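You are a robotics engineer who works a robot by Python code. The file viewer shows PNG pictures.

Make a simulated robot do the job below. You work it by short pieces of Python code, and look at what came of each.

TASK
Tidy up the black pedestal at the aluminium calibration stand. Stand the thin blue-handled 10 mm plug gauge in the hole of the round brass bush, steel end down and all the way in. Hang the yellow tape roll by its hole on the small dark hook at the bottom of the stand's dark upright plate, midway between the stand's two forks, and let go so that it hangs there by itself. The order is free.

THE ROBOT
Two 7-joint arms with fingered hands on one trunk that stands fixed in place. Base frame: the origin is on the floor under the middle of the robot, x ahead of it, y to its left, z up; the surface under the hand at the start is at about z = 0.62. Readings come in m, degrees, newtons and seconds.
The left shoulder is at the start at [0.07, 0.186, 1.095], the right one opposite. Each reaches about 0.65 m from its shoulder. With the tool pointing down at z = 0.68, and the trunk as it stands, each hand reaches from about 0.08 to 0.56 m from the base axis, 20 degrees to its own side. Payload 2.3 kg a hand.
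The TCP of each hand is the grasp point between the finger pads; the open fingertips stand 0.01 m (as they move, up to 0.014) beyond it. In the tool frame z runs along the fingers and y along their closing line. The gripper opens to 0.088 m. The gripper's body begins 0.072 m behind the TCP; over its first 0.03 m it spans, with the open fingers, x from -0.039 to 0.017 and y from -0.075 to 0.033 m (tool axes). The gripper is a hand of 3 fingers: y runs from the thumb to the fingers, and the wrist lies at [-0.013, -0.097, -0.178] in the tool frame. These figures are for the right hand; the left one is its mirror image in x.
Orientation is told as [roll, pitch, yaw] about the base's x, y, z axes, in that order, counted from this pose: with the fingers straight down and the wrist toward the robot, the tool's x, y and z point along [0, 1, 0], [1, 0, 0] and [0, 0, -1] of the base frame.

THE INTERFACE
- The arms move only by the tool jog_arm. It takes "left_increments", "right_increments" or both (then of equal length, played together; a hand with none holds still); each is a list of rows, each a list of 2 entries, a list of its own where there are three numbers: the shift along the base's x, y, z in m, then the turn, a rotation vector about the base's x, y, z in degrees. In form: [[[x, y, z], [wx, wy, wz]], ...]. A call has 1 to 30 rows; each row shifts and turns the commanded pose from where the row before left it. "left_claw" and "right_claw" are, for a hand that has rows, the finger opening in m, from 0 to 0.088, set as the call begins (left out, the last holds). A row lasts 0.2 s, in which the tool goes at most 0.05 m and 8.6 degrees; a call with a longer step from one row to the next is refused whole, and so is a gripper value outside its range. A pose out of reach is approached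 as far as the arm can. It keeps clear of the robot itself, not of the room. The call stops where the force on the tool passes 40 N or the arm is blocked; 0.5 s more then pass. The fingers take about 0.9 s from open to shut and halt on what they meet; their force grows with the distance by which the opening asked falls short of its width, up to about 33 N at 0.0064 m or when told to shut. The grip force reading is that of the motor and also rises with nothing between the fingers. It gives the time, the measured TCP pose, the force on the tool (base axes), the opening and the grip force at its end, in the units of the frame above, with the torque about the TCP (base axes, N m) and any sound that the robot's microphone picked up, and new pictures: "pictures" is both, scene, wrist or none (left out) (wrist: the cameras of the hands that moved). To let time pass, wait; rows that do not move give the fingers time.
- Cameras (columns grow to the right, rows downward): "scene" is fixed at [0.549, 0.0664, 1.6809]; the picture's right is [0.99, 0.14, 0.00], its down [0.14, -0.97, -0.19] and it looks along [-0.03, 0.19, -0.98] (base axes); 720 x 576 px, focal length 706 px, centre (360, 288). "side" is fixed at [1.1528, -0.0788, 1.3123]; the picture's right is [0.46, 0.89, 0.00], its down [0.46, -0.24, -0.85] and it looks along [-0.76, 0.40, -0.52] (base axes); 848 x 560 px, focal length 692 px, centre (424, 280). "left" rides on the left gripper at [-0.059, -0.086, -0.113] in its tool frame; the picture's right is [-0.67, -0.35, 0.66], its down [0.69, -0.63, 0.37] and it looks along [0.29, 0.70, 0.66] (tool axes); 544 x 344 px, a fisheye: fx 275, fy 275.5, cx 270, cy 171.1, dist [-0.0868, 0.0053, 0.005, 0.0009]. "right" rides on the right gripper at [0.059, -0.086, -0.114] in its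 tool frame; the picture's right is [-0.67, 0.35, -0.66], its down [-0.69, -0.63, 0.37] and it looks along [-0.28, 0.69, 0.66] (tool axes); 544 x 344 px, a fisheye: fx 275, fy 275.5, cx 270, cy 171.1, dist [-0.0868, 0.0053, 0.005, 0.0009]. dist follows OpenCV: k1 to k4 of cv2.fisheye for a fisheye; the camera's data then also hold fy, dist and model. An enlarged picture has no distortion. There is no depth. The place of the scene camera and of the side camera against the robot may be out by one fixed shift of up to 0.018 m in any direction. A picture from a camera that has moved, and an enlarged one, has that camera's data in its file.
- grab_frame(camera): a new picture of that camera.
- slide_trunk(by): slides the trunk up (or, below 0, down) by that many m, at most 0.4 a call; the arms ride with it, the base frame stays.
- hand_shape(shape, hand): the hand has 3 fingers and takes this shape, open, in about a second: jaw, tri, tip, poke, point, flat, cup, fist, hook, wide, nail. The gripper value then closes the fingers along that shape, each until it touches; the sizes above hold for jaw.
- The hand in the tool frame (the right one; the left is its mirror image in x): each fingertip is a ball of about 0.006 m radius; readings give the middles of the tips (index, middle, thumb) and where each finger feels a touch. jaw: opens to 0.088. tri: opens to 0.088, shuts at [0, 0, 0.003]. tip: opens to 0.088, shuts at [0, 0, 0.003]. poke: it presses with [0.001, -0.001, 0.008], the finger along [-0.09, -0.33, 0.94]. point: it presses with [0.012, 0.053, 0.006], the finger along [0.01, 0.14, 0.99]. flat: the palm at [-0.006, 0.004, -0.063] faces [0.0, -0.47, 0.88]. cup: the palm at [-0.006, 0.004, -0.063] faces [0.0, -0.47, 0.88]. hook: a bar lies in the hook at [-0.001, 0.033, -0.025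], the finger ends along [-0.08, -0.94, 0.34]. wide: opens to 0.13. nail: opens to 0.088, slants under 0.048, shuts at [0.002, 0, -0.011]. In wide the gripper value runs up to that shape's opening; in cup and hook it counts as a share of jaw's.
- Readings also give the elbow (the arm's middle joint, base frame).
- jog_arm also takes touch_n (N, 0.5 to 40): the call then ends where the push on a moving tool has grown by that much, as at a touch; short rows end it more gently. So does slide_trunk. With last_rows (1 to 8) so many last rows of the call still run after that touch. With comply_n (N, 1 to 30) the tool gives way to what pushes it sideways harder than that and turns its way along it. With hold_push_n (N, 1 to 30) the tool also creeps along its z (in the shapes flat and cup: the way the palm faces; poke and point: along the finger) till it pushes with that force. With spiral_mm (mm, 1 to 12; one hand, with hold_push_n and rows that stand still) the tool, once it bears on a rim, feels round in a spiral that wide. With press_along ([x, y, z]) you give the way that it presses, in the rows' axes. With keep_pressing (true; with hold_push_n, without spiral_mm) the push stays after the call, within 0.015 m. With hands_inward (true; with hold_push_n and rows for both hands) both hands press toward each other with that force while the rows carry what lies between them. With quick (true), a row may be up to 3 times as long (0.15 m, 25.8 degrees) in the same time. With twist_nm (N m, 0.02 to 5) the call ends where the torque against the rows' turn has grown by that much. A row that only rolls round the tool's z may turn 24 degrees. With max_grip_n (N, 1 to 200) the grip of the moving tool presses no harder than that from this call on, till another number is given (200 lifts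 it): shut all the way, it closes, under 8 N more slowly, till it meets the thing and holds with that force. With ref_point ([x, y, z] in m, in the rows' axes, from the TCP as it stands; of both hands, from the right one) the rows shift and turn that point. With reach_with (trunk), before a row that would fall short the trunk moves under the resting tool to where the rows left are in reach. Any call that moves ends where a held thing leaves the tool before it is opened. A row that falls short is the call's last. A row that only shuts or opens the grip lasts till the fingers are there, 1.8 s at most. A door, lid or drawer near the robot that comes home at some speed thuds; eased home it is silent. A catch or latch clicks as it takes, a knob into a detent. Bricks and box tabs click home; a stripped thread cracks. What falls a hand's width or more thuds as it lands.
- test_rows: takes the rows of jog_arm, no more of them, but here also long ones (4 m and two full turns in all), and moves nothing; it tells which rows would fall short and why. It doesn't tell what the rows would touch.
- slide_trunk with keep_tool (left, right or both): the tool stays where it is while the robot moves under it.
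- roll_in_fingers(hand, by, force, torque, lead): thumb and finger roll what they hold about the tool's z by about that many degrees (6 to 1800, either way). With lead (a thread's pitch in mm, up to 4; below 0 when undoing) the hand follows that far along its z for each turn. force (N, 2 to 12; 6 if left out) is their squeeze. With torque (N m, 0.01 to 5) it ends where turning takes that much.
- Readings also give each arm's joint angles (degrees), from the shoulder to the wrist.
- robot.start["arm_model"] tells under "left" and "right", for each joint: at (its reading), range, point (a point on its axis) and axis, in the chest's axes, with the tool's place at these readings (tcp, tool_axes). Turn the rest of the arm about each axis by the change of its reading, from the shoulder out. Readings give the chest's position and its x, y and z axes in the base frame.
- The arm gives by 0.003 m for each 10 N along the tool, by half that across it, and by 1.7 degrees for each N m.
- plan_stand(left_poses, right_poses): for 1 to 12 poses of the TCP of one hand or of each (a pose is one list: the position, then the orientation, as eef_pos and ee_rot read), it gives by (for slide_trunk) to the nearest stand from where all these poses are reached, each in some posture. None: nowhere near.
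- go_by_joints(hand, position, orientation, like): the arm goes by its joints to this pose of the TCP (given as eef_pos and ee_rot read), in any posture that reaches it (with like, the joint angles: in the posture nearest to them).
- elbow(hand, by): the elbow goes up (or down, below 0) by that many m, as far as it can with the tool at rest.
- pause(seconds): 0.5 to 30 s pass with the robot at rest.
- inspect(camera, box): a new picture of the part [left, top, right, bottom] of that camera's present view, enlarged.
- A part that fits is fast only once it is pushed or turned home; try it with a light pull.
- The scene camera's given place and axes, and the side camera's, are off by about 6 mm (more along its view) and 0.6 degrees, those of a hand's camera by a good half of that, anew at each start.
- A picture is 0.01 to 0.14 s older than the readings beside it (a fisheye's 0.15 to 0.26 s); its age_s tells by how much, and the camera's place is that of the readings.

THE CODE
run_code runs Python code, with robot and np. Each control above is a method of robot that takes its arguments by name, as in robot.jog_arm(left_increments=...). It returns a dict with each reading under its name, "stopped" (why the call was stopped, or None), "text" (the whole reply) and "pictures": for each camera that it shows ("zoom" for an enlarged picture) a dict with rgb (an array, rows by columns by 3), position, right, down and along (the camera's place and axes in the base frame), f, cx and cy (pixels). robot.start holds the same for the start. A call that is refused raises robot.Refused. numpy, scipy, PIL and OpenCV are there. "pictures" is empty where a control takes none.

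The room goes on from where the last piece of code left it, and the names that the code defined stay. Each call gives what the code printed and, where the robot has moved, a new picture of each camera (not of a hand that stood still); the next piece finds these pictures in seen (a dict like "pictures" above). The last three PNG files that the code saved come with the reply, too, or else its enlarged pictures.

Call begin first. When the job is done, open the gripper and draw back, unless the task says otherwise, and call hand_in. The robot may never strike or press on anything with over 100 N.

Request:
begin()

```text
The code runs in /workdir/runs/start0.
clock: 0.0
left_eef_pos: [0.3559, 0.3053, 1.0663]
left_ee_rot: [-0.2, 0.1, 0.1]
left_wrist_force: [-0.3, 0.6, 0.6]
left_torque: [0.02, -0.01, 0.03]
left_gripper_width: 0.0876
left_finger_force: 0.1
left_shape: jaw
left_fingertips: [[-0.0046, 0.0487, 0.0023], [0.0097, 0.0502, 0.0027], [-0.0002, -0.0504, 0.0012]]
left_joint angles: [157.6, -18.9, -59.7, 116.4, -109.9, 61.6, 95.4]
left_elbow: [0.1669, 0.1302, 1.2966]
right_eef_pos: [0.4489, -0.01, 1.0316]
right_ee_rot: [-0.1, 0.1, 0.0]
right_wrist_force: [-0.4, 0.6, -1.1]
right_torque: [0.01, 0.0, 0.0]
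right_gripper_width: 0.0874
right_finger_force: 0.1
right_shape: jaw
right_fingertips: [[0.0051, 0.0489, 0.0022], [-0.009, 0.0503, 0.0033], [0.0003, -0.0497, 0.0009]]
right_joint angles: [138.2, 7.9, 56.8, 91.5, 101.9, 58.7, -103.0]
right_elbow: [0.23, -0.1986, 1.2606]
trunk travel left (down, up): [-0.653, 0.187]
chest position: [0.005, 0.0011, 1.0953]
chest axes: [[1.0, 0.0, -0.0043], [0.0, 1.0, -0.0011], [0.0043, 0.0011, 1.0]]
at 0 s; pictures: scene, right, left, side
```

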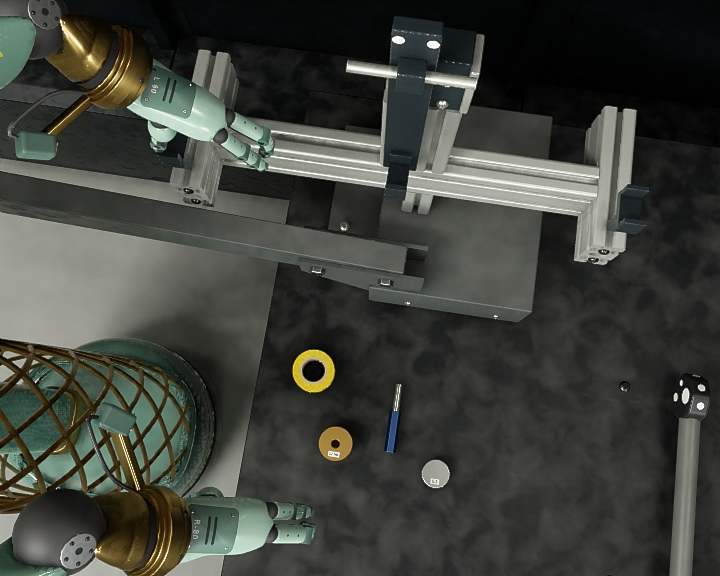

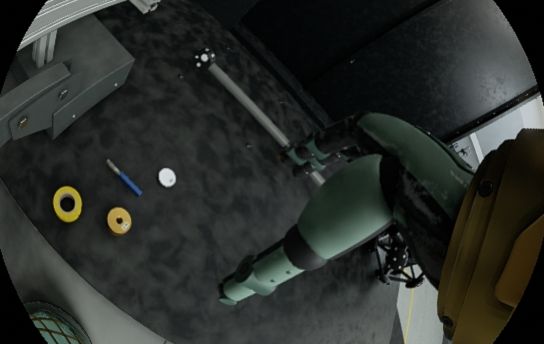

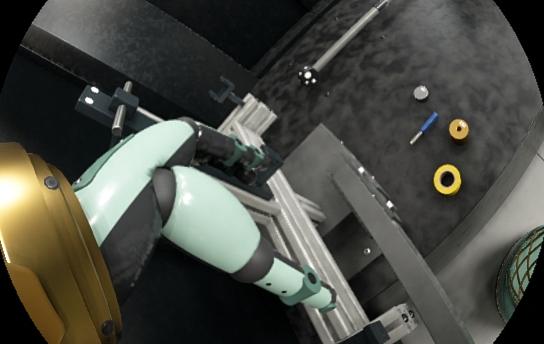

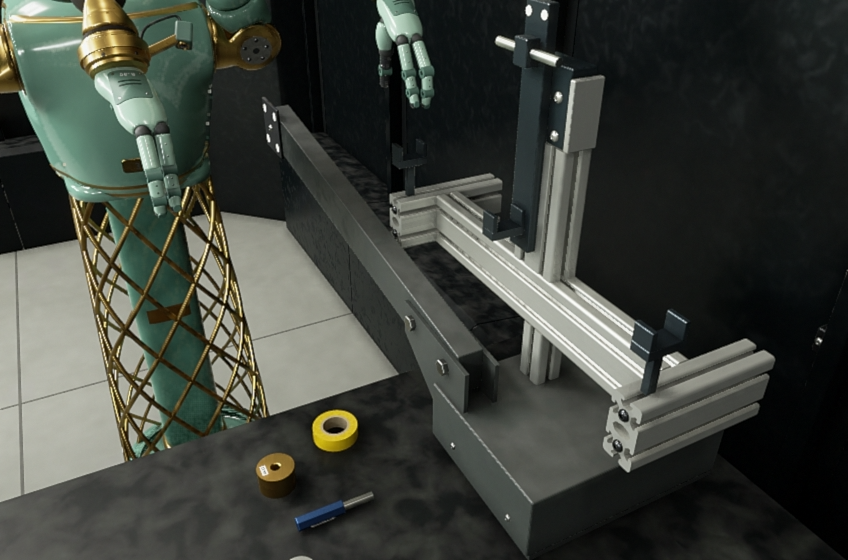

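```python
import json
print(robot.start.keys())
print(robot.start['arm_model'])
for k,v in robot.start['pictures'].items():
    print(k,{a:b for a,b in v.items() if a!='rgb'})
Z={}
Z['s1']=robot.inspect(camera='scene',box=[280,340,470,492])
Z['d1']=robot.inspect(camera='side',box=[230,400,410,560])
Z['d2']=robot.inspect(camera='side',box=[450,170,590,280])
print(Z['s1'].keys(), {a:b for a,b in Z['s1']['pictures']['zoom'].items() if a!='rgb'})
```

```text
dict_keys(['stopped', 'text', 'clock', 'left_eef_pos', 'left_ee_rot', 'left_wrist_force', 'left_torque', 'left_gripper_width', 'left_finger_force', 'left_shape', 'left_fingertips', 'left_joint angles', 'left_elbow', 'right_eef_pos', 'right_ee_rot', 'right_wrist_force', 'right_torque', 'right_gripper_width', 'right_finger_force', 'right_shape', 'right_fingertips', 'right_joint angles', 'right_elbow', 'trunk travel left (down, up)', 'chest position', 'chest axes', 'pictures', 'arm_model'])
{'left': {'at': [157.64, -18.94, -59.73, 116.42, -109.88, 61.64, 95.37], 'range': [[-66.0, 170.0], [-23.0, 147.0], [-147.0, 147.0], [2.0, 144.0], [-164.0, 164.0], [-115.0, 115.0], [-172.0, 172.0]], 'point': [[0.0653, 0.131, 0.0001], [0.0653, 0.1848, 0.0002], [0.0897, 0.1624, 0.0603], [0.16, 0.1291, 0.2022], [0.1971, 0.19, 0.199], [0.248, 0.3159, 0.1521], [0.2814, 0.3159, 0.1085]], 'axis': [[0.0, -1.0, -0.0011], [-0.9264, -0.0004, 0.3764], [-0.3561, 0.3255, -0.8759], [-0.7386, 0.4762, 0.4772], [-0.3543, -0.8764, 0.3262], [-0.7905, 0.0943, -0.6051], [-0.6079, -0.0007, 0.794]], 'slides': [False, False, False, False, False, False, False], 'tcp': [0.3462, 0.3033, -0.025], 'tool_axes': [[0.0001, 1.0, 0.001], [1.0, -0.0001, 0.0076], [0.0076, 0.001, -1.0]]}, 'right': {'at': [138.24, 7.89, 56.81, 91.5, 101.93, 58.69, -103.01], 'range': [[-66.0,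 170.0], [-23.0, 147.0], [-147.0, 147.0], [2.0, 144.0], [-164.0, 164.0], [-115.0, 115.0], [-172.0, 172.0]], 'point': [[0.0653, -0.1334, -0.0001], [0.0653, -0.1871, -0.0002], [0.1104, -0.1966, 0.0507], [0.2267, -0.1996, 0.1631], [0.2738, -0.146, 0.1601], [0.3411, -0.0264, 0.1177], [0.3745, -0.0264, 0.074]], 'axis': [[0.0, -1.0, -0.0011], [0.7488, 0.0007, -0.6628], [0.6565, -0.1381, 0.7416], [-0.5769, 0.5415, 0.6115], [0.4687, 0.8326, -0.2951], [-0.7738, 0.2258, -0.5919], [0.6077, 0.0006, -0.7942]], 'slides': [False, False, False, False, False, False, False], 'tcp': [0.4393, -0.0136, -0.0594], 'tool_axes': [[0.0001, 1.0, 0.0009], [1.0, -0.0001, 0.0074], [0.0074, 0.0009, -1.0]]}}
scene {'position': array([0.549 , 0.0664, 1.6809]), 'right': array([0.9902, 0.1393, 0.    ]), 'down': array([ 0.1367, -0.9713, -0.1947]), 'along': array([-0.0271,  0.1928, -0.9809]), 'f': 705.9, 'cx': 360.0, 'cy': 288.0, 'age_s': 0.086}
right {'position': array([0.3638, 0.0482, 1.1465]), 'right': array([ 0.3494, -0.6695,  0.6556]), 'down': array([-0.6299, -0.6858, -0.3647]), 'along': array([ 0.6937, -0.2855, -0.6612]), 'f': 275.0, 'cx': 270.0, 'cy': 171.1, 'fy': 275.5, 'dist': array([-0.0868,  0.0053,  0.005 ,  0.0009]), 'model': 'fisheye', 'age_s': 0.238}
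left {'position': array([0.2687, 0.2463, 1.1795]), 'right': array([-0.3502, -0.6703, -0.6543]), 'down': array([-0.6299,  0.6855, -0.3652]), 'along': array([ 0.6933,  0.2842, -0.6623]), 'f': 275.0, 'cx': 270.0, 'cy': 171.1, 'fy': 275.5, 'dist': array([-0.0868,  0.0053,  0.005 ,  0.0009]), 'model': 'fisheye', 'age_s': 0.197}
side {'position': array([ 1.1528, -0.0788,  1.3123]), 'right': array([0.4632, 0.8862, 0.    ]), 'down': array([ 0.4596, -0.2402, -0.855 ]), 'along': array([-0.7578,  0.3961, -0.5186]), 'f': 692.4, 'cx': 424.0, 'cy': 280.0, 'age_s': 0.092}
dict_keys(['stopped', 'text', '3.79 times; it has an f, cx and cy of its own', 'pictures']) {'position': array([0.549 , 0.0664, 1.6809]), 'right': array([0.9902, 0.1393, 0.    ]), 'down': array([ 0.1367, -0.9713, -0.1947]), 'along': array([-0.0271,  0.1928, -0.9809]), 'f': 2675.1, 'cx': 303.2, 'cy': -197.1, 'age_s': 0.086}
at 0 s; pictures: 002_zoom.png, 003_zoom.png, 004_zoom.png
```

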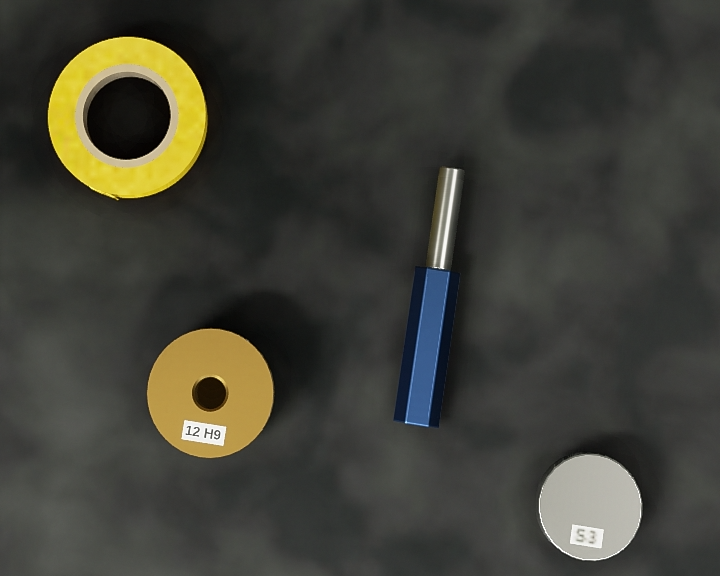

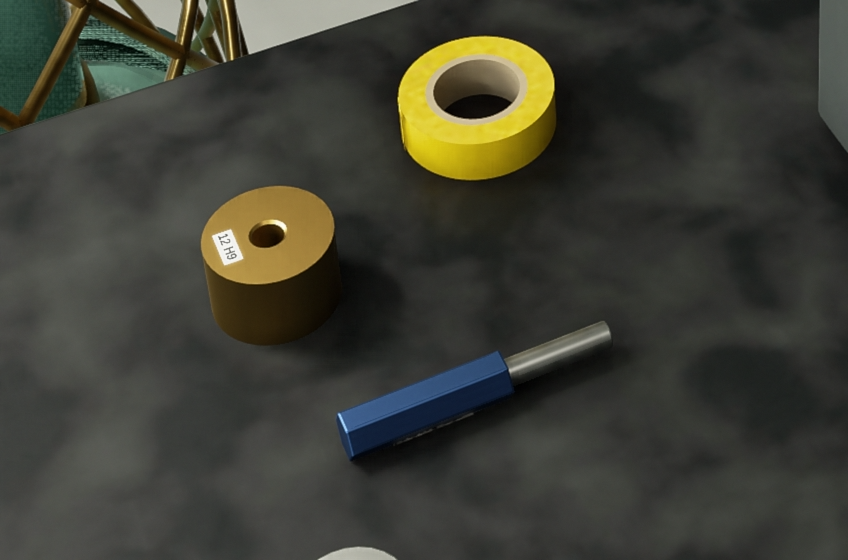

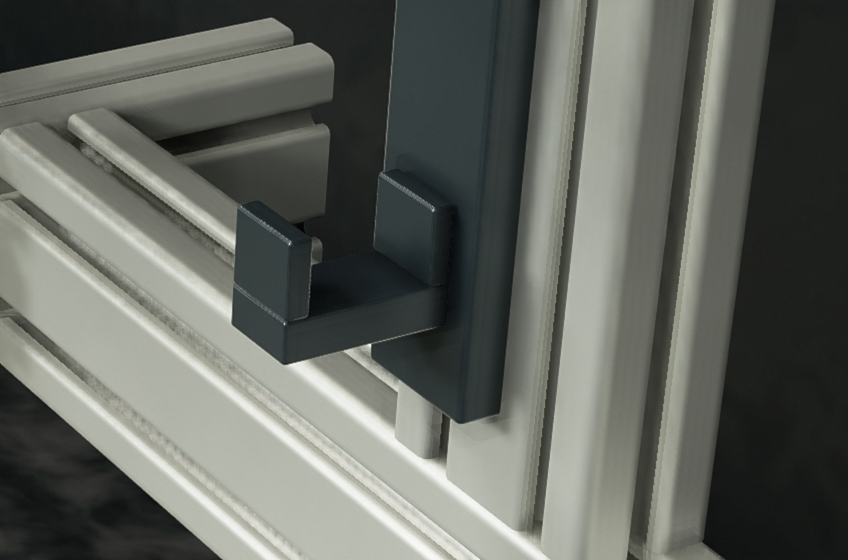

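```python
Z['s2']=robot.inspect(camera='scene',box=[340,120,460,216])
Z['s3']=robot.inspect(camera='scene',box=[270,140,570,340])
Z['d3']=robot.inspect(camera='side',box=[380,120,680,420])
def P(k): return Z[k]['pictures']['zoom']
def ray(c,u,v):
    import cv2
    if c.get('model')=='fisheye':
        K=np.array([[c['f'],0,c['cx']],[0,c['fy'],c['cy']],[0,0,1]])
        p=cv2.fisheye.undistortPoints(np.array([[[u,v]]],float),K,np.array(c['dist'],float))[0,0]
        x,y=p
    else:
        x=(u-c['cx'])/c['f'];y=(v-c['cy'])/c['f']
    d=np.array(c['along'])+x*np.array(c['right'])+y*np.array(c['down'])
    return np.array(c['position'],float),d/np.linalg.norm(d)
def tri(*obs):
    A=np.zeros((3,3));b=np.zeros(3);rs=[ray(*o) for o in obs]
    for o,d in rs:
        M=np.eye(3)-np.outer(d,d);A+=M;b+=M@o
    p=np.linalg.solve(A,b)
    return p,[round(float(np.linalg.norm(np.cross(p-o,d))),4) for o,d in rs]
def onz(c,u,v,z):
    o,d=ray(c,u,v);return o+d*(z-o[2])/d[2]
def proj(c,p):
    q=np.array(p)-c['position'];x,y,z=q@c['right'],q@c['down'],q@c['along']
    if c.get('model')=='fisheye':
        r=np.hypot(x,y);th=np.arctan2(r,z);k=c['dist'];td=th*(1+k[0]*th**2+k[1]*th**4+k[2]*th**6+k[3]*th**8)
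        return np.array([c['cx']+c['f']*td*x/r,c['cy']+c['fy']*td*y/r])
    return np.array([c['cx']+c['f']*x/z,c['cy']+c['f']*y/z])
np.set_printoptions(precision=4,suppress=True)
print('tape',tri((P('s1'),127,116),(P('d1'),476.5,88)))
print('bush',tri((P('s1'),210,393),(P('d1'),267.5,234)))
print('tip',tri((P('s1'),451.5,169),(P('d1'),607,331)))
print('shoulder',tri((P('s1'),438,269),(P('d1'),507,372)))
print('end',tri((P('s1'),416.5,424),(P('d1'),344,436)))
```

```text
tape (array([0.4711, 0.1392, 0.6528]), [0.0012, 0.0012])
bush (array([0.5181, 0.0417, 0.6641]), [0.0015, 0.0015])
tip (array([0.5974, 0.1377, 0.6432]), [0.0017, 0.0017])
shoulder (array([0.5972, 0.0996, 0.6424]), [0.002, 0.002])
end (array([0.5966, 0.041 , 0.642 ]), [0.0018, 0.0018])
at 0 s; pictures: 005_zoom.png, 006_zoom.png, 007_zoom.png
```

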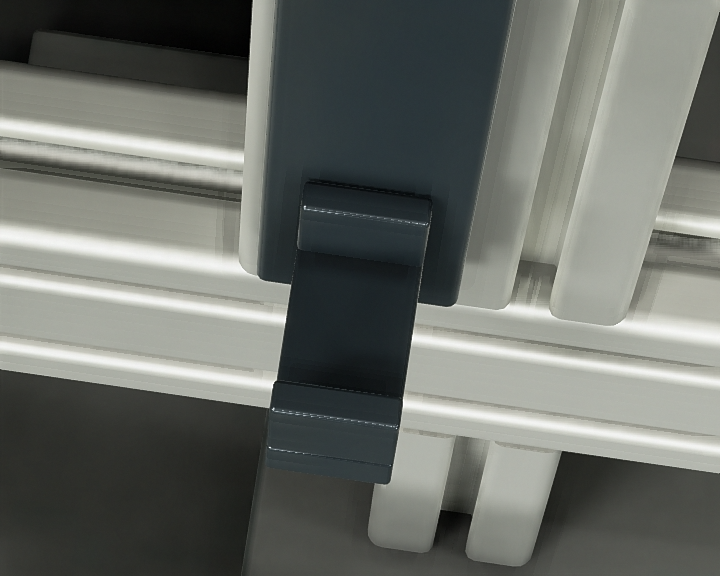

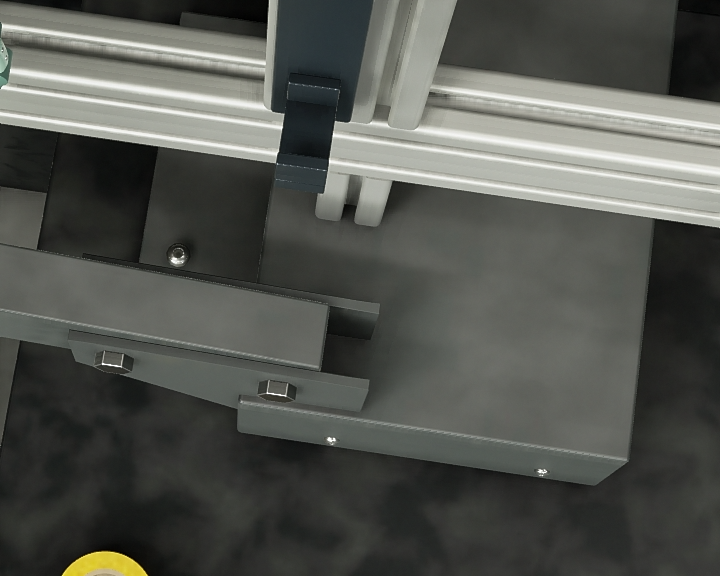

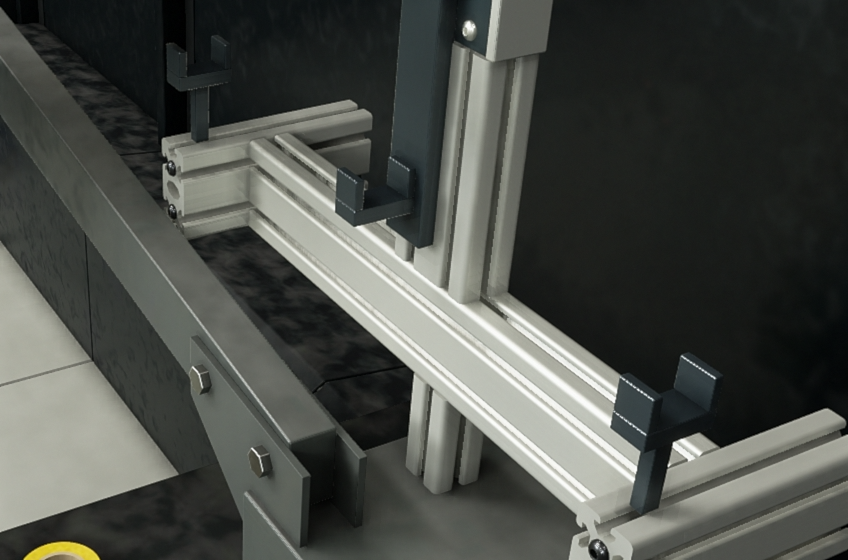

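```python
for n,a,b in [('lip top front L',(272,410),(240,208)),('lip top front R',(398,425),(291,243)),('lip top back L',(274,381),(256,201)),('lip top back R',(402,397),(309,239)),
 ('bot front L',(265,467),(232,323)),('bot front R',(390,484),(284,363)),('seam L',(268,448),(234,285)),('seam R',(392,464),(287,322)),('rear top front L',(304,207),(381,173)),('rear top front R',(429,224),(436,210)),
 ('rear foot L',(297,250),(374,247)),('rear foot R',(420,266),(432,285)),('plate bot L',(258,276),(371,358)),('plate bot R',(455,305),(461,423))]:
    print(n,*tri((P('s2'),*a),(P('d2'),*b)))
print('beam end top',tri((P('s3'),322,370),(P('d3'),290,446)),tri((P('s3'),328,305),(P('d3'),335,428)))
print('bolt',tri((P('s3'),276,392),(P('d3'),258,462)))
S=robot.start['pictures']
print('box corner',tri((S['scene'],531,311),(S['side'],533,502)),tri((S['scene'],520,322),(S['side'],527,559)))
print('tape d',[onz(P('s1'),*p,0.6528) for p in [(48,117),(206,117),(84,116),(171,116),(76,116),(179,116)]])
print('bush d',[onz(P('s1'),*p,0.664) for p in [(147,393),(273,393),(192,393),(228,393),(195,393),(225,393)]])
print('gauge',[onz(P('s1'),*p,0.642) for p in [(439,168),(464,170),(415,267),(461,271),(394,421),(439,427)]])
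```

```text
lip top front L [0.5411 0.3184 0.9652] [0.0006, 0.0006]
lip top front R [0.5634 0.3181 0.9663] [0.0003, 0.0003]
lip top back L [0.5406 0.3233 0.9658] [0.0003, 0.0003]
lip top back R [0.5634 0.3232 0.9662] [0.0001, 0.0001]
bot front L [0.541  0.3177 0.936 ] [0.0007, 0.0007]
bot front R [0.5641 0.3173 0.9365] [0.0006, 0.0006]
seam L [0.5411 0.3179 0.9458] [0.0005, 0.0005]
seam R [0.5638 0.3177 0.9467] [0.0006, 0.0006]
rear top front L [0.5416 0.3565 0.966 ] [0.0004, 0.0004]
rear top front R [0.5642 0.3563 0.9662] [0.0004, 0.0004]
rear foot L [0.5414 0.356  0.9469] [0.0006, 0.0006]
rear foot R [0.5642 0.3563 0.947 ] [0.0009, 0.0009]
plate bot L [0.5341 0.3629 0.9126] [0.0003, 0.0003]
plate bot R [0.5723 0.3622 0.9135] [0.0005, 0.0005]
beam end top (array([0.5785, 0.2674, 0.794 ]), [0.0008, 0.0008]) (array([0.577 , 0.3029, 0.7953]), [0.0006, 0.0006])
bolt (array([0.5557, 0.2569, 0.7688]), [0.0005, 0.0005])
box corner (array([0.7586, 0.2554, 0.7315]), [0.0017, 0.0017]) (array([0.7629, 0.2534, 0.6447]), [0.0013, 0.0013])
tape d [array([0.4409, 0.1335, 0.6528]), array([0.5008, 0.1419, 0.6528]), array([0.4545, 0.1357, 0.6528]), array([0.4875, 0.1404, 0.6528]), array([0.4515, 0.1353, 0.6528]), array([0.4905, 0.1408, 0.6528])]
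bush d [array([0.4946, 0.037 , 0.664 ]), array([0.5409, 0.0435, 0.664 ]), array([0.5112, 0.0393, 0.664 ]), array([0.5244, 0.0412, 0.664 ]), array([0.5123, 0.0395, 0.664 ]), array([0.5233, 0.041 , 0.664 ])]
gauge [array([0.5921, 0.1358, 0.642 ]), array([0.6018, 0.1364, 0.642 ]), array([0.5879, 0.0972, 0.642 ]), array([0.6055, 0.0982, 0.642 ]), array([0.5876, 0.0392, 0.642 ]), array([0.6047, 0.0393, 0.642 ])]
at 0 s; pictures: none, as the robot has not moved
```

```python
def ps(h,poses):
    try:
        r=robot.plan_stand(**{h+'_poses':poses})
        return r['text']
    except robot.Refused as e: return 'REF '+str(e)
for h in ['left','right']:
    print(h)
    for name,p in [('tape0',[0.471,0.139,0.64,0,0,0]),('tape30',[0.471,0.139,0.64,30,0,0]),('tape-30',[0.471,0.139,0.64,-30,0,0]),
      ('hook45',[0.552,0.32,0.95,45,0,0]),('hook90',[0.552,0.34,0.935,90,0,0]),('hook60',[0.552,0.34,0.935,60,0,0]),
      ('g0',[0.597,0.07,0.635,0,0,0]),('g0p',[0.597,0.07,0.635,0,-15,0]),('g20',[0.597,0.07,0.635,20,0,0]),('g45',[0.597,0.07,0.635,45,0,0]),
      ('ins',[0.518,0.042,0.70,-90,0,0]),('ins45',[0.518,0.042,0.70,-90,0,45]),('ins70',[0.518,0.042,0.70,-70,0,30])]:
        print(name,ps(h,[p]))
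print('beam far',onz(S['side'],278,108,0.795),onz(S['side'],290,105,0.795))
```

```text
left
tape0 by: -0.1
tape30 by: -0.2
tape-30 by: -0.2
hook45 by: 0.0
hook90 by: -0.1
hook60 by: 0.0
g0 by: None
g0p by: -0.3
g20 by: None
g45 by: None
ins by: -0.4
ins45 by: -0.2
ins70 by: -0.2
right
tape0 by: None
tape30 by: -0.3
tape-30 by: None
hook45 by: None
hook90 by: None
hook60 by: None
g0 by: None
g0p by: None
g20 by: None
g45 by: None
ins by: None
ins45 by: -0.4
ins70 by: None
beam far [-0.4853  0.3755  0.795 ] [-0.495   0.4091  0.795 ]
at 0 s; pictures: scene, side
```

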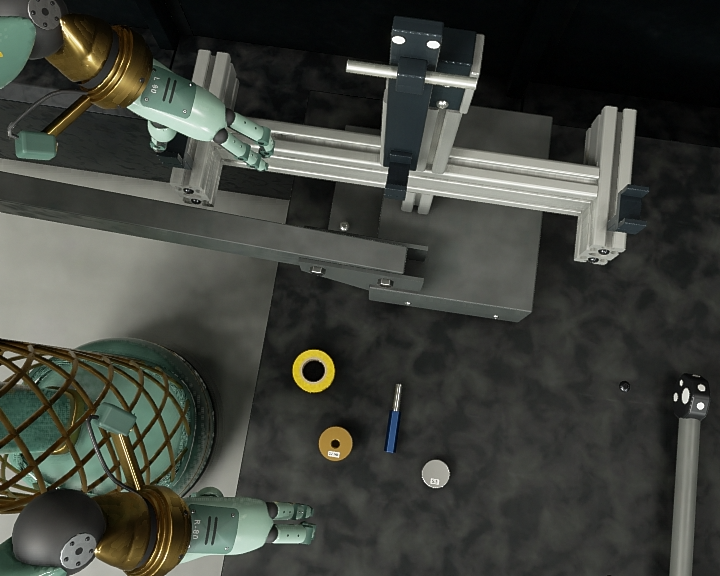

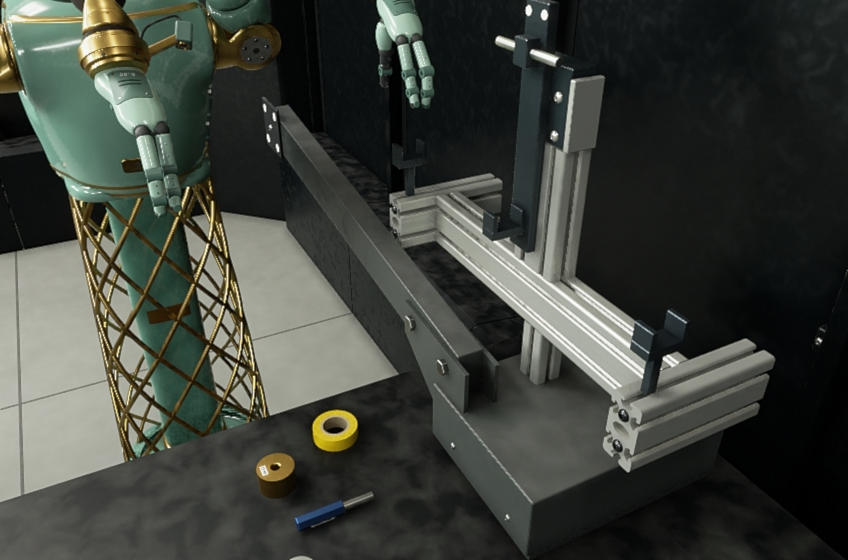

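```python
def ony(c,u,v,y):
    o,d=ray(c,u,v);return o+d*(y-o[1])/d[1]
def onx(c,u,v,x):
    o,d=ray(c,u,v);return o+d*(x-o[0])/d[0]
print('far end',ony(S['side'],278,108,0.267),ony(S['side'],290,105,0.303))
for u,v in [(0,196),(0,165),(100,212),(200,232),(300,253),(404,273)]: print(u,v,ony(S['scene'],u,v,0.267),ony(S['scene'],u,v,0.303), onz(S['scene'],u,v,0.795))
Z['s4']=robot.inspect(camera='scene',box=[0,30,300,270])
Z['d4']=robot.inspect(camera='side',box=[230,60,530,290])
```

```text
far end [-0.0941  0.267   0.9185] [-0.1367  0.303   0.9075]
0 196 [0.1048 0.267  0.9091] [0.0251 0.303  0.7706] [0.0392 0.2967 0.795 ]
0 165 [0.1658 0.267  1.0281] [0.097 0.303 0.911] [0.0289 0.3386 0.795 ]
100 212 [0.2176 0.267  0.8983] [0.1581 0.303  0.7579] [0.1738 0.2935 0.795 ]
200 232 [0.3281 0.267  0.8681] [0.2885 0.303  0.7223] [0.3082 0.285  0.795 ]
300 253 [0.4457 0.267  0.8305] [0.4271 0.303  0.6779] [0.4413 0.2754 0.795 ]
404 273 [0.5776 0.267  0.7988] [0.5828 0.303  0.6405] [0.5778 0.2679 0.795 ]
at 0 s; pictures: 035_zoom.png, 036_zoom.png
```

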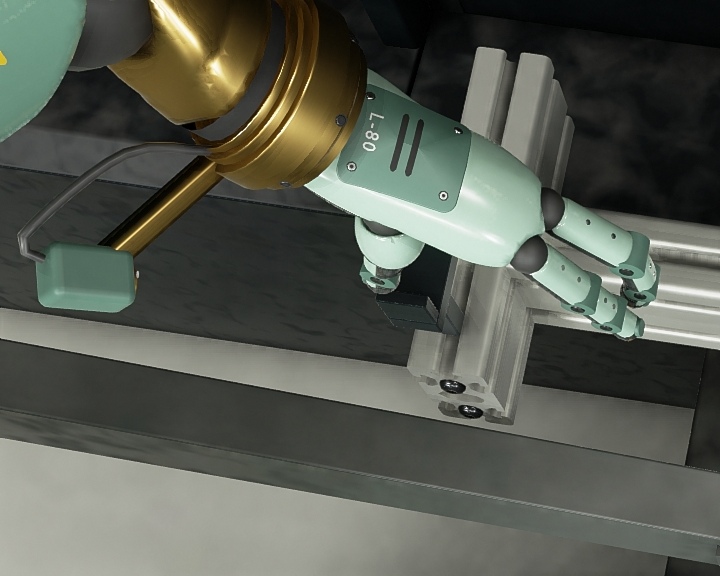

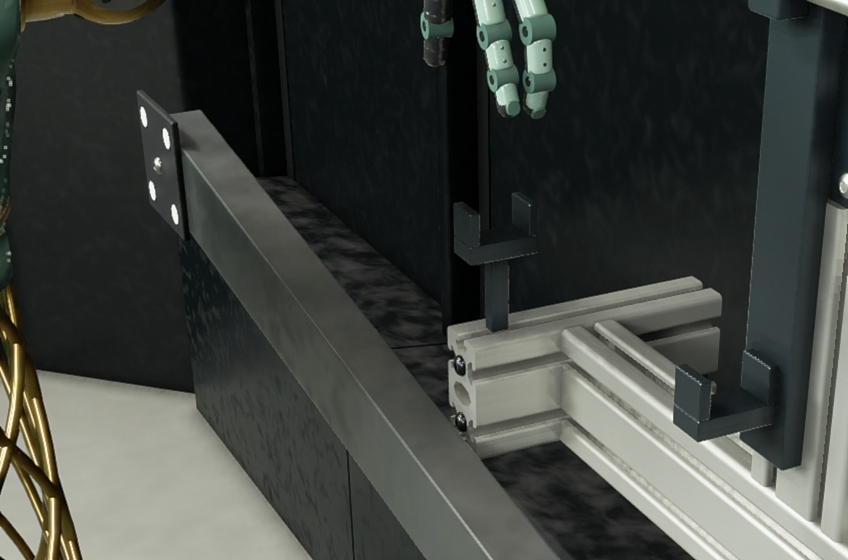

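```python
from scipy.spatial.transform import Rotation as Ro
from PIL import Image, ImageDraw
R0=np.array([[0,1,0],[1,0,0],[0,0,-1.]]).T
def RM(rpy): return Ro.from_euler('xyz',rpy,degrees=True).as_matrix()@R0
def RPY(R): return Ro.from_matrix(R@R0.T).as_euler('xyz',degrees=True)
last=dict(robot.start)
def upd(r):
    for k,v in r.items():
        if k!='pictures': last[k]=v
    return r
def pose(h='left'): return np.array(last[h+'_eef_pos']),RM(last[h+'_ee_rot'])
def show(h='left'):
    print(h,'pos',last[h+'_eef_pos'],'rot',last[h+'_ee_rot'],'F',last[h+'_wrist_force'],'T',last[h+'_torque'],'w',last[h+'_gripper_width'],'gf',last[h+'_finger_force'],'\n   elbow',last[h+'_elbow'],'q',last[h+'_joint angles'],'chest',last['chest position'],'stop',last['stopped'])
def mkrows(p0,Ra,p1,Rb,step=0.02,ang=5,n=None):
    d=np.array(p1)-p0;w=Ro.from_matrix(Rb@Ra.T).as_rotvec(degrees=True)
    if n is None: n=int(max(1,np.ceil(np.linalg.norm(d)/step),np.ceil(np.linalg.norm(w)/ang)))
    return [[(d/n).tolist(),(w/n).tolist()]]*n
def jog(h,rows,claw=None,**kw):
    a={h+'_increments':rows}
    if claw is not None: a[h+'_claw']=claw
    return upd(robot.jog_arm(**a,**kw))
def move(h,p=None,rot=None,step=0.02,ang=5,claw=None,test=False,**kw):
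    p0,Ra=pose(h)
    if p is None: p=p0
    Rb=Ra if rot is None else (RM(rot) if np.ndim(rot)==1 else rot)
    rows=mkrows(p0,Ra,p,Rb,step,ang)
    if test:
        print(robot.test_rows(**{h+'_increments':mkrows(p0,Ra,p,Rb,n=min(30,len(rows)))})['text']);return
    for i in range(0,len(rows),30):
        r=jog(h,rows[i:i+30],claw,**kw)
        if r['stopped']: break
    show(h);return r
Z0=[[0,0,0],[0,0,0]]
move('right',[0.38,-0.22,1.05],test=True)
move('left',[0.45,0.15,1.04],test=True)
r=move('right',[0.38,-0.22,1.05],[0,0,0],step=0.03)
r=move('left',[0.45,0.15,1.04],[0,0,0],step=0.025)
print(r['text'])
```

```text
every row is in reach
right fingertips at the last pose, as now bent (base frame): [[0.427, -0.218, 1.048], [0.428, -0.232, 1.047], [0.328, -0.223, 1.049]]
left hand would fall short: row 8 (row 8: the arm would meet the robot's body; short by 0.01 m and 0.0 degrees; another posture of the arm reaches the last pose; with reach_with the robot looks for a place from which the rows are in reach)
left fingertips at the last pose, as now bent (base frame): [[0.497, 0.144, 1.039], [0.498, 0.158, 1.038], [0.398, 0.149, 1.04]]
right pos [0.3799, -0.2202, 1.0514] rot [0.0, 0.1, 0.0] F [0.3, -0.2, 0.0] T [-0.04, -0.01, -0.03] w 0.0875 gf 0.1 
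   elbow [0.1318, -0.385, 1.197] q [155.2, 63.0, 51.5, 121.9, 93.9, 72.6, -125.9] chest [0.0035, -0.0015, 1.0948] stop None
left pos [0.3948, 0.2346, 1.0542] rot [0.1, 0.2, 0.0] F [-0.1, -0.4, 0.4] T [0.01, 0.03, 0.02] w 0.0876 gf 0.0 
   elbow [0.1421, 0.1199, 1.3029] q [165.5, -20.3, -34.3, 116.3, -115.1, 43.2, 113.5] chest [0.0037, -0.0019, 1.0953] stop None
clock: 4.5
left_eef_pos: [0.3948, 0.2346, 1.0542]
left_ee_rot: [0.1, 0.2, 0.0]
left_wrist_force: [-0.1, -0.4, 0.4]
left_torque: [0.01, 0.03, 0.02]
left_gripper_width: 0.0876
left_finger_force: 0.0
left_shape: jaw
left_fingertips: [[-0.0046, 0.0487, 0.0023], [0.0097, 0.0502, 0.0027], [-0.0002, -0.0504, 0.0012]]
left_joint angles: [165.5, -20.3, -34.3, 116.3, -115.1, 43.2, 113.5]
left_elbow: [0.1421, 0.1199, 1.3029]
left hand out of reach, approached as far as the arm can: row 4 (row 4: the arm would meet the robot's body; short by 0.01 m and 0.0 degrees)
right_eef_pos: [0.3801, -0.2199, 1.0515]
right_ee_rot: [0.0, 0.1, 0.0]
right_wrist_force: [0.7, 0.8, 0.2]
right_torque: [0.0, 0.0, -0.03]
right_gripper_width: 0.0875
right_finger_force: 0.0
right_shape: jaw
right_fingertips: [[0.0051, 0.0489, 0.0022], [-0.009, 0.0503, 0.0033], [0.0003, -0.0497, 0.0009]]
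right_joint angles: [155.2, 62.9, 51.5, 122.1, 93.8, 72.5, -125.7]
right_elbow: [0.1345, -0.3827, 1.1994]
left joints allow a turn about the tool's z of: [120.0, 0.0]
trunk travel left (down, up): [-0.653, 0.187]
chest position: [0.0037, -0.0019, 1.0953]
chest axes: [[1.0, 0.0, -0.0037], [0.0, 1.0, 0.0015], [0.0037, -0.0015, 1.0]]
at 4 s; pictures: scene, right, left, side
```

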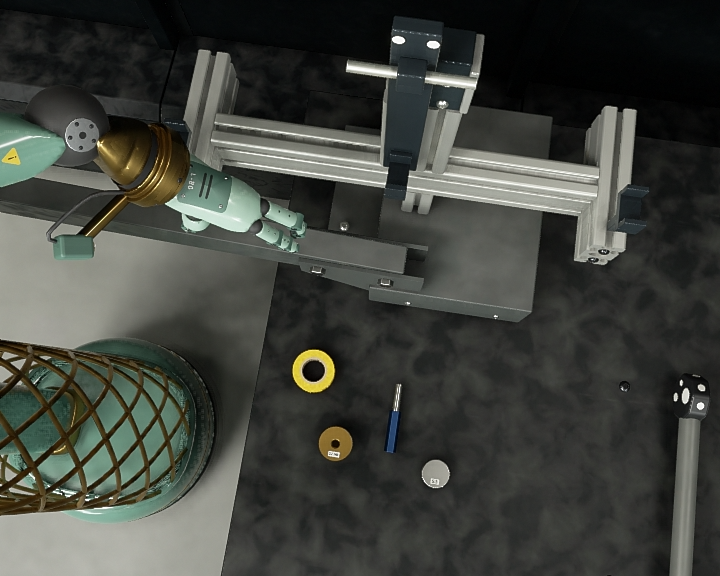

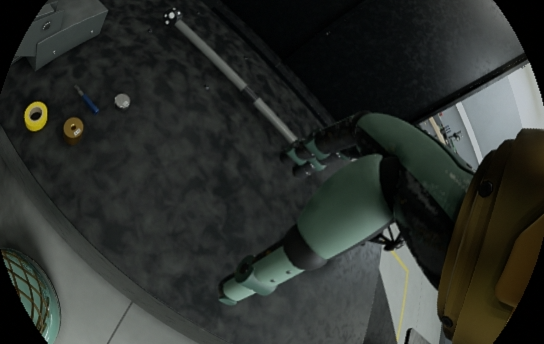

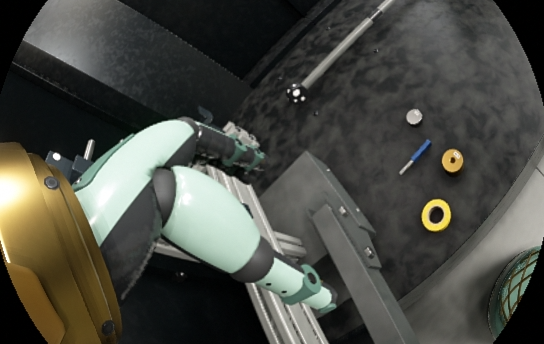

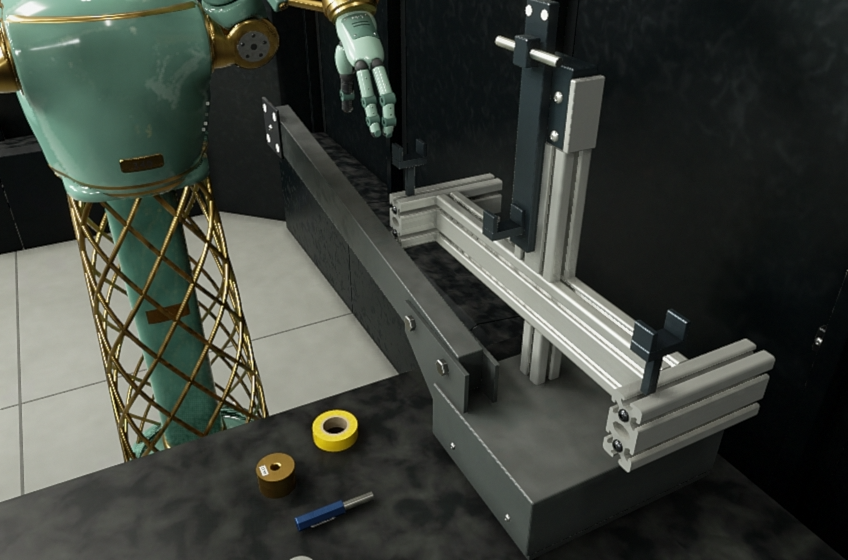

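```python
from scipy.optimize import least_squares
AM=robot.start['arm_model']
def fk(q,h='left',chest=None,all=False):
    m=AM[h];chest=np.array(last['chest position'] if chest is None else chest)
    R=np.eye(3);t=np.zeros(3);pts=[]
    for i in range(7):
        p=np.array(m['point'][i]);a=np.array(m['axis'][i]);a=a/np.linalg.norm(a)
        pts.append(R@p+t+chest)
        Ri=Ro.from_rotvec(a*np.radians(q[i]-m['at'][i])).as_matrix()
        t=R@(p-Ri@p)+t;R=R@Ri
    p=R@np.array(m['tcp'])+t+chest;Rt=R@np.array(m['tool_axes']).T
    return (p,Rt,pts) if all else (p,Rt)
p,Rt,pts=fk(last['left_joint angles'],all=True);print(p,RPY(Rt),pts[3])
def ik(p,R,q0,h='left',chest=None,elb=None,w=0.002):
    rg=np.array(AM[h]['range']);q0=np.clip(q0,rg[:,0]+1.1,rg[:,1]-1.1)
    def f(q):
        a,B,pts=fk(q,h,chest,True)
        e=[*(a-p)*10,*Ro.from_matrix(B@R.T).as_rotvec()]
        if elb is not None: e+=list((pts[3]-elb)*w*10)
        else: e+=list(np.radians(q-q0)*w)
        return e
    s=least_squares(f,q0,bounds=(rg[:,0]+1,rg[:,1]-1),max_nfev=80)
    a,B,pts=fk(s.x,h,chest,True)
    return s.x,np.linalg.norm(a-p),np.degrees(np.linalg.norm(Ro.from_matrix(B@R.T).as_rotvec())),pts
def sols(p,rpy,cz,h='left',n=14):
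    rg=np.array(AM[h]['range']);out=[];rs=np.random.RandomState(0)
    for i in range(n):
        q,e,ea,pts=ik(np.array(p),RM(rpy),rs.uniform(rg[:,0],rg[:,1]),h,[0.004,0,cz])
        if e<0.002 and ea<1: out.append((q,pts[3],pts[5]))
    out.sort(key=lambda o:o[1][2])
    print(p,rpy,cz)
    for q,el,wr in out: print('   ',np.round(q),np.round(el,3),np.round(wr,3))
sols([0.471,0.139,0.63],[0,0,0],0.90)
sols([0.552,0.34,0.935],[90,0,0],1.0)
sols([0.552,0.32,0.96],[45,0,0],1.0)
sols([0.597,0.07,0.63],[0,-15,0],0.80)
sols([0.518,0.042,0.70],[-90,0,45],0.85)
```

```text
[0.3917 0.2336 1.0568] [ 0.0189 -0.2784  0.013 ] [0.1414 0.1154 1.303 ]
[0.471, 0.139, 0.63] [0, 0, 0] 0.9
    [  71.   41.   93.   99.   40.   66. -112.] [0.247 0.318 0.84 ] [0.374 0.152 0.808]
    [  82.   41.   78.   99.   44.   60. -104.] [0.255 0.317 0.869] [0.374 0.152 0.808]
    [  98.   35.   55.   99. -132.  -49.   89.] [0.267 0.3   0.916] [0.374 0.152 0.808]
    [ 108.   27.   39.   99. -131.  -40.  101.] [0.275 0.276 0.949] [0.374 0.152 0.808]
    [110.  25.  36.  99.  49.  37. -76.] [0.276 0.269 0.956] [0.374 0.152 0.808]
    [114.  19.  28.  99.  48.  32. -68.] [0.278 0.25  0.97 ] [0.374 0.152 0.808]
    [ 119.  -22.  -13.   99.  149.  -19. -127.] [0.267 0.104 0.985] [0.374 0.152 0.808]
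[0.552, 0.34, 0.935] [90, 0, 0] 1.0
    [ 57.  18. 142.  68. 136. -81. -20.] [0.265 0.241 0.894] [0.455 0.162 0.948]
    [ 66.  26. 120.  68. -27.  88. 171.] [0.271 0.266 0.925] [0.455 0.162 0.948]
    [ 70.  27. 112.  68. 159. -90.  -5.] [0.273 0.271 0.938] [0.455 0.162 0.948]
    [ 73.  28. 107.  68. 163. -91.  -3.] [0.274 0.274 0.945] [0.455 0.162 0.948]
    [  85.   29.   84.   68.   -0.   92. -171.] [0.279 0.277 0.981] [0.455 0.162 0.948]
    [ 100.   24.   55.   68.   21.   90. -156.] [0.285 0.262 1.026] [0.455 0.162 0.948]
    [ 108.   17.   35.   68. -143.  -84.   34.] [0.287 0.238 1.053] [0.455 0.162 0.948]
    [ 112.    9.   21.   68.   49.   78. -139.] [0.287 0.213 1.068] [0.455 0.162 0.948]
    [ 114.    5.   13.   68. -125.  -73.   44.] [0.287 0.198 1.073] [0.455 0.162 0.948]
[0.552, 0.32, 0.96] [45, 0, 0] 1.0
    [ 81.  24. 140.  64.   7.  95. 171.] [0.285 0.264 0.983] [0.455 0.203 1.095]
    [ 81.  24. 140.  64.   7.  95. 171.] [0.285 0.264 0.983] [0.455 0.203 1.095]
    [  85.  -22. -129.   64.  -75.   65.  130.] [0.289 0.116 0.996] [0.455 0.203 1.095]
    [  98.   33.  100.   64.   37.   87. -171.] [0.271 0.29  1.035] [0.455 0.203 1.095]
    [ 114.   32.   68.   64.   58.   76. -161.] [0.26  0.286 1.079] [0.455 0.203 1.095]
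    [ 119.   30.   59.   64. -115.  -72.   21.] [0.257 0.281 1.091] [0.455 0.203 1.095]
    [ 121.   28.   54.   64.   68.   70. -158.] [0.256 0.277 1.098] [0.455 0.203 1.095]
    [129.  20.  32.  64. -95. -59.  25.] [0.251 0.253 1.124] [0.455 0.203 1.095]
[0.597, 0.07, 0.63] [0, -15, 0] 0.8
    [  72.   11.  119.   61.   26.   64. -133.] [0.29  0.209 0.742] [0.457 0.083 0.777]
    [  98.   12.   67.   61.   57.   46. -108.] [0.296 0.213 0.823] [0.457 0.083 0.777]
    [ 101.   11.   61.   61.   61.   43. -105.] [0.296 0.209 0.833] [0.457 0.083 0.777]
    [ 102.   10.   57.   61.   63.   41. -104.] [0.295 0.206 0.838] [0.457 0.083 0.777]
    [ 108.    6.   44.   61. -109.  -35.   81.] [0.293 0.192 0.855] [0.457 0.083 0.777]
    [116.  -8.  16.  61.  94.  18. -94.] [0.282 0.147 0.878] [0.457 0.083 0.777]
[0.518, 0.042, 0.7] [-90, 0, 45] 0.85
    [ 25.  21. 133. 102. -42.  43. -20.] [0.177 0.25  0.658] [0.324 0.099 0.687]
    [ 64.  32.  81. 102. -34.  68.  18.] [0.253 0.287 0.757] [0.324 0.099 0.687]
    [ 66.  32.  79. 102. -33.  69.  19.] [0.256 0.286 0.763] [0.324 0.099 0.687]
    [ 83.  25.  56. 102. -25.  78.  35.] [0.281 0.266 0.812] [0.324 0.099 0.687]
    [  85.   24.   53.  102.  157.  -79. -142.] [0.284 0.261 0.82 ] [0.324 0.099 0.687]
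at 4 s; pictures: none, as the robot has not moved
```

```python
for p in [[0.43,0.17,0.97],[0.46,0.15,0.95],[0.47,0.14,0.90],[0.47,0.20,1.0]]:
    move('left',p,[0,0,0],test=True)
sols([0.45,0.16,0.98],[0,0,0],1.095)
```

```text
every row is in reach
left fingertips at the last pose, as now bent (base frame): [[0.481, 0.166, 0.969], [0.482, 0.18, 0.968], [0.382, 0.171, 0.97]]
every row is in reach
left fingertips at the last pose, as now bent (base frame): [[0.511, 0.146, 0.949], [0.512, 0.16, 0.948], [0.412, 0.151, 0.95]]
every row is in reach
left fingertips at the last pose, as now bent (base frame): [[0.521, 0.136, 0.899], [0.522, 0.15, 0.898], [0.422, 0.141, 0.9]]
every row is in reach
left fingertips at the last pose, as now bent (base frame): [[0.521, 0.196, 0.999], [0.522, 0.21, 0.998], [0.422, 0.201, 1.0]]
[0.45, 0.16, 0.98] [0, 0, 0] 1.095
    [  61.   33.  146.  110.   43.  109. -138.] [0.254 0.297 1.017] [0.353 0.173 1.158]
    [ 112.   49.   78.  110.   72.   72. -115.] [0.226 0.343 1.154] [0.353 0.173 1.158]
    [134.  41.  49. 110. -98. -54.  69.] [0.212 0.323 1.211] [0.353 0.173 1.158]
    [135.  40.  47. 110. -98. -52.  70.] [0.211 0.32  1.215] [0.353 0.173 1.158]
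    [ 138.   38.   43.  110.   84.   49. -110.] [0.209 0.313 1.225] [0.353 0.173 1.158]
    [ 146.   28.   28.  110.   92.   36. -109.] [0.2   0.282 1.257] [0.353 0.173 1.158]
    [154. -13.  -8. 110.  62. -15. -53.] [0.188 0.134 1.286] [0.353 0.173 1.158]
at 4 s; pictures: scene, side
```

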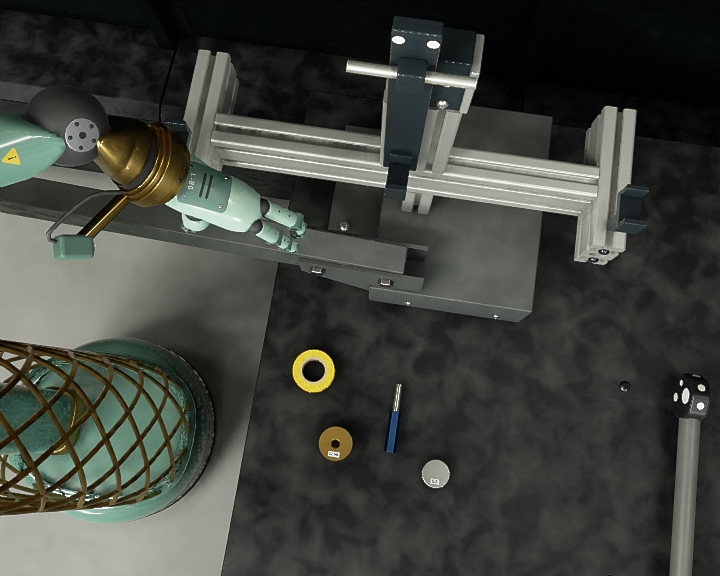

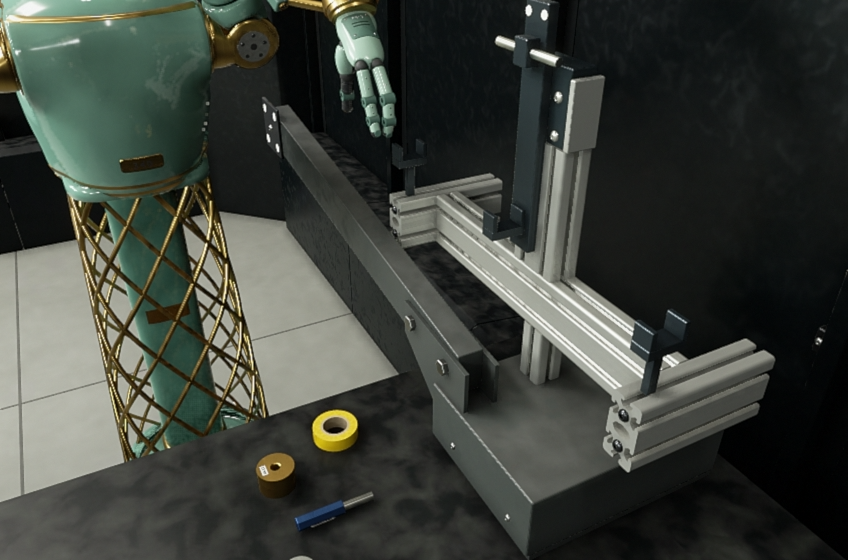

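```python
r=move('left',[0.47,0.14,0.90],[0,0,0],step=0.02)
r=move('left',[0.47,0.14,0.90],[0,0,0],step=0.02)
def tips(h='left'):
    p,R=pose(h);return np.array([p+R@np.array(t) for t in last[h+'_fingertips']])
def zoom(cam,p,half=60,cs=None):
    c=S[cam] if cam in('scene','side') else robot.grab_frame(camera=cam)['pictures'][cam]
    u,v=proj(c,p);H,W=c['rgb'].shape[:2];hh=half*H/W
    u=min(max(u,half),W-half);v=min(max(v,hh),H-hh)
    return robot.inspect(camera=cam,box=[int(u-half),int(v-hh),int(u+half),int(v+hh)])['pictures']['zoom']
def mark(c,pts,name,rad=4,off=np.zeros(3)):
    im=Image.fromarray(c['rgb']).copy();d=ImageDraw.Draw(im)
    for p in pts:
        u,v=proj(c,np.array(p)+off);d.ellipse([u-rad,v-rad,u+rad,v+rad],outline=(255,0,0))
    im.save(name)
T=tips();print(T)
a=zoom('scene',T.mean(0),70);b=zoom('side',T.mean(0),70)
mark(a,T,'a.png');mark(b,T,'b.png')
print([proj(a,t) for t in T],[proj(b,t) for t in T])
```

```text
left pos [0.4715, 0.1415, 0.9019] rot [-0.2, -0.3, -0.1] F [0.1, -0.4, 0.2] T [0.04, 0.01, -0.05] w 0.0876 gf 0.1 
   elbow [0.2343, 0.1161, 1.2403] q [137.2, -18.4, -8.1, 106.1, -59.4, 13.2, 75.6] chest [0.0042, -0.0018, 1.0951] stop None
left pos [0.471, 0.1403, 0.8989] rot [0.3, -0.2, 0.0] F [-0.6, 0.1, 0.0] T [-0.02, 0.02, 0.02] w 0.0876 gf 0.1 
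   elbow [0.2357, 0.1118, 1.2385] q [136.8, -19.9, -8.8, 106.6, -57.9, 13.9, 75.3] chest [0.0042, -0.002, 1.0951] stop None
[[0.5197 0.1357 0.8967]
 [0.5212 0.15   0.8964]
 [0.4206 0.1401 0.8975]]
[array([506.9192, 341.0204]), array([523.3252, 276.6681]), array([ 56.8546, 256.7148])] [array([457.0213, 373.0275]), array([531.7767, 359.4075]), array([300.8149, 135.4663])]
at 8 s; pictures: scene, left, side, a.png, b.png
```

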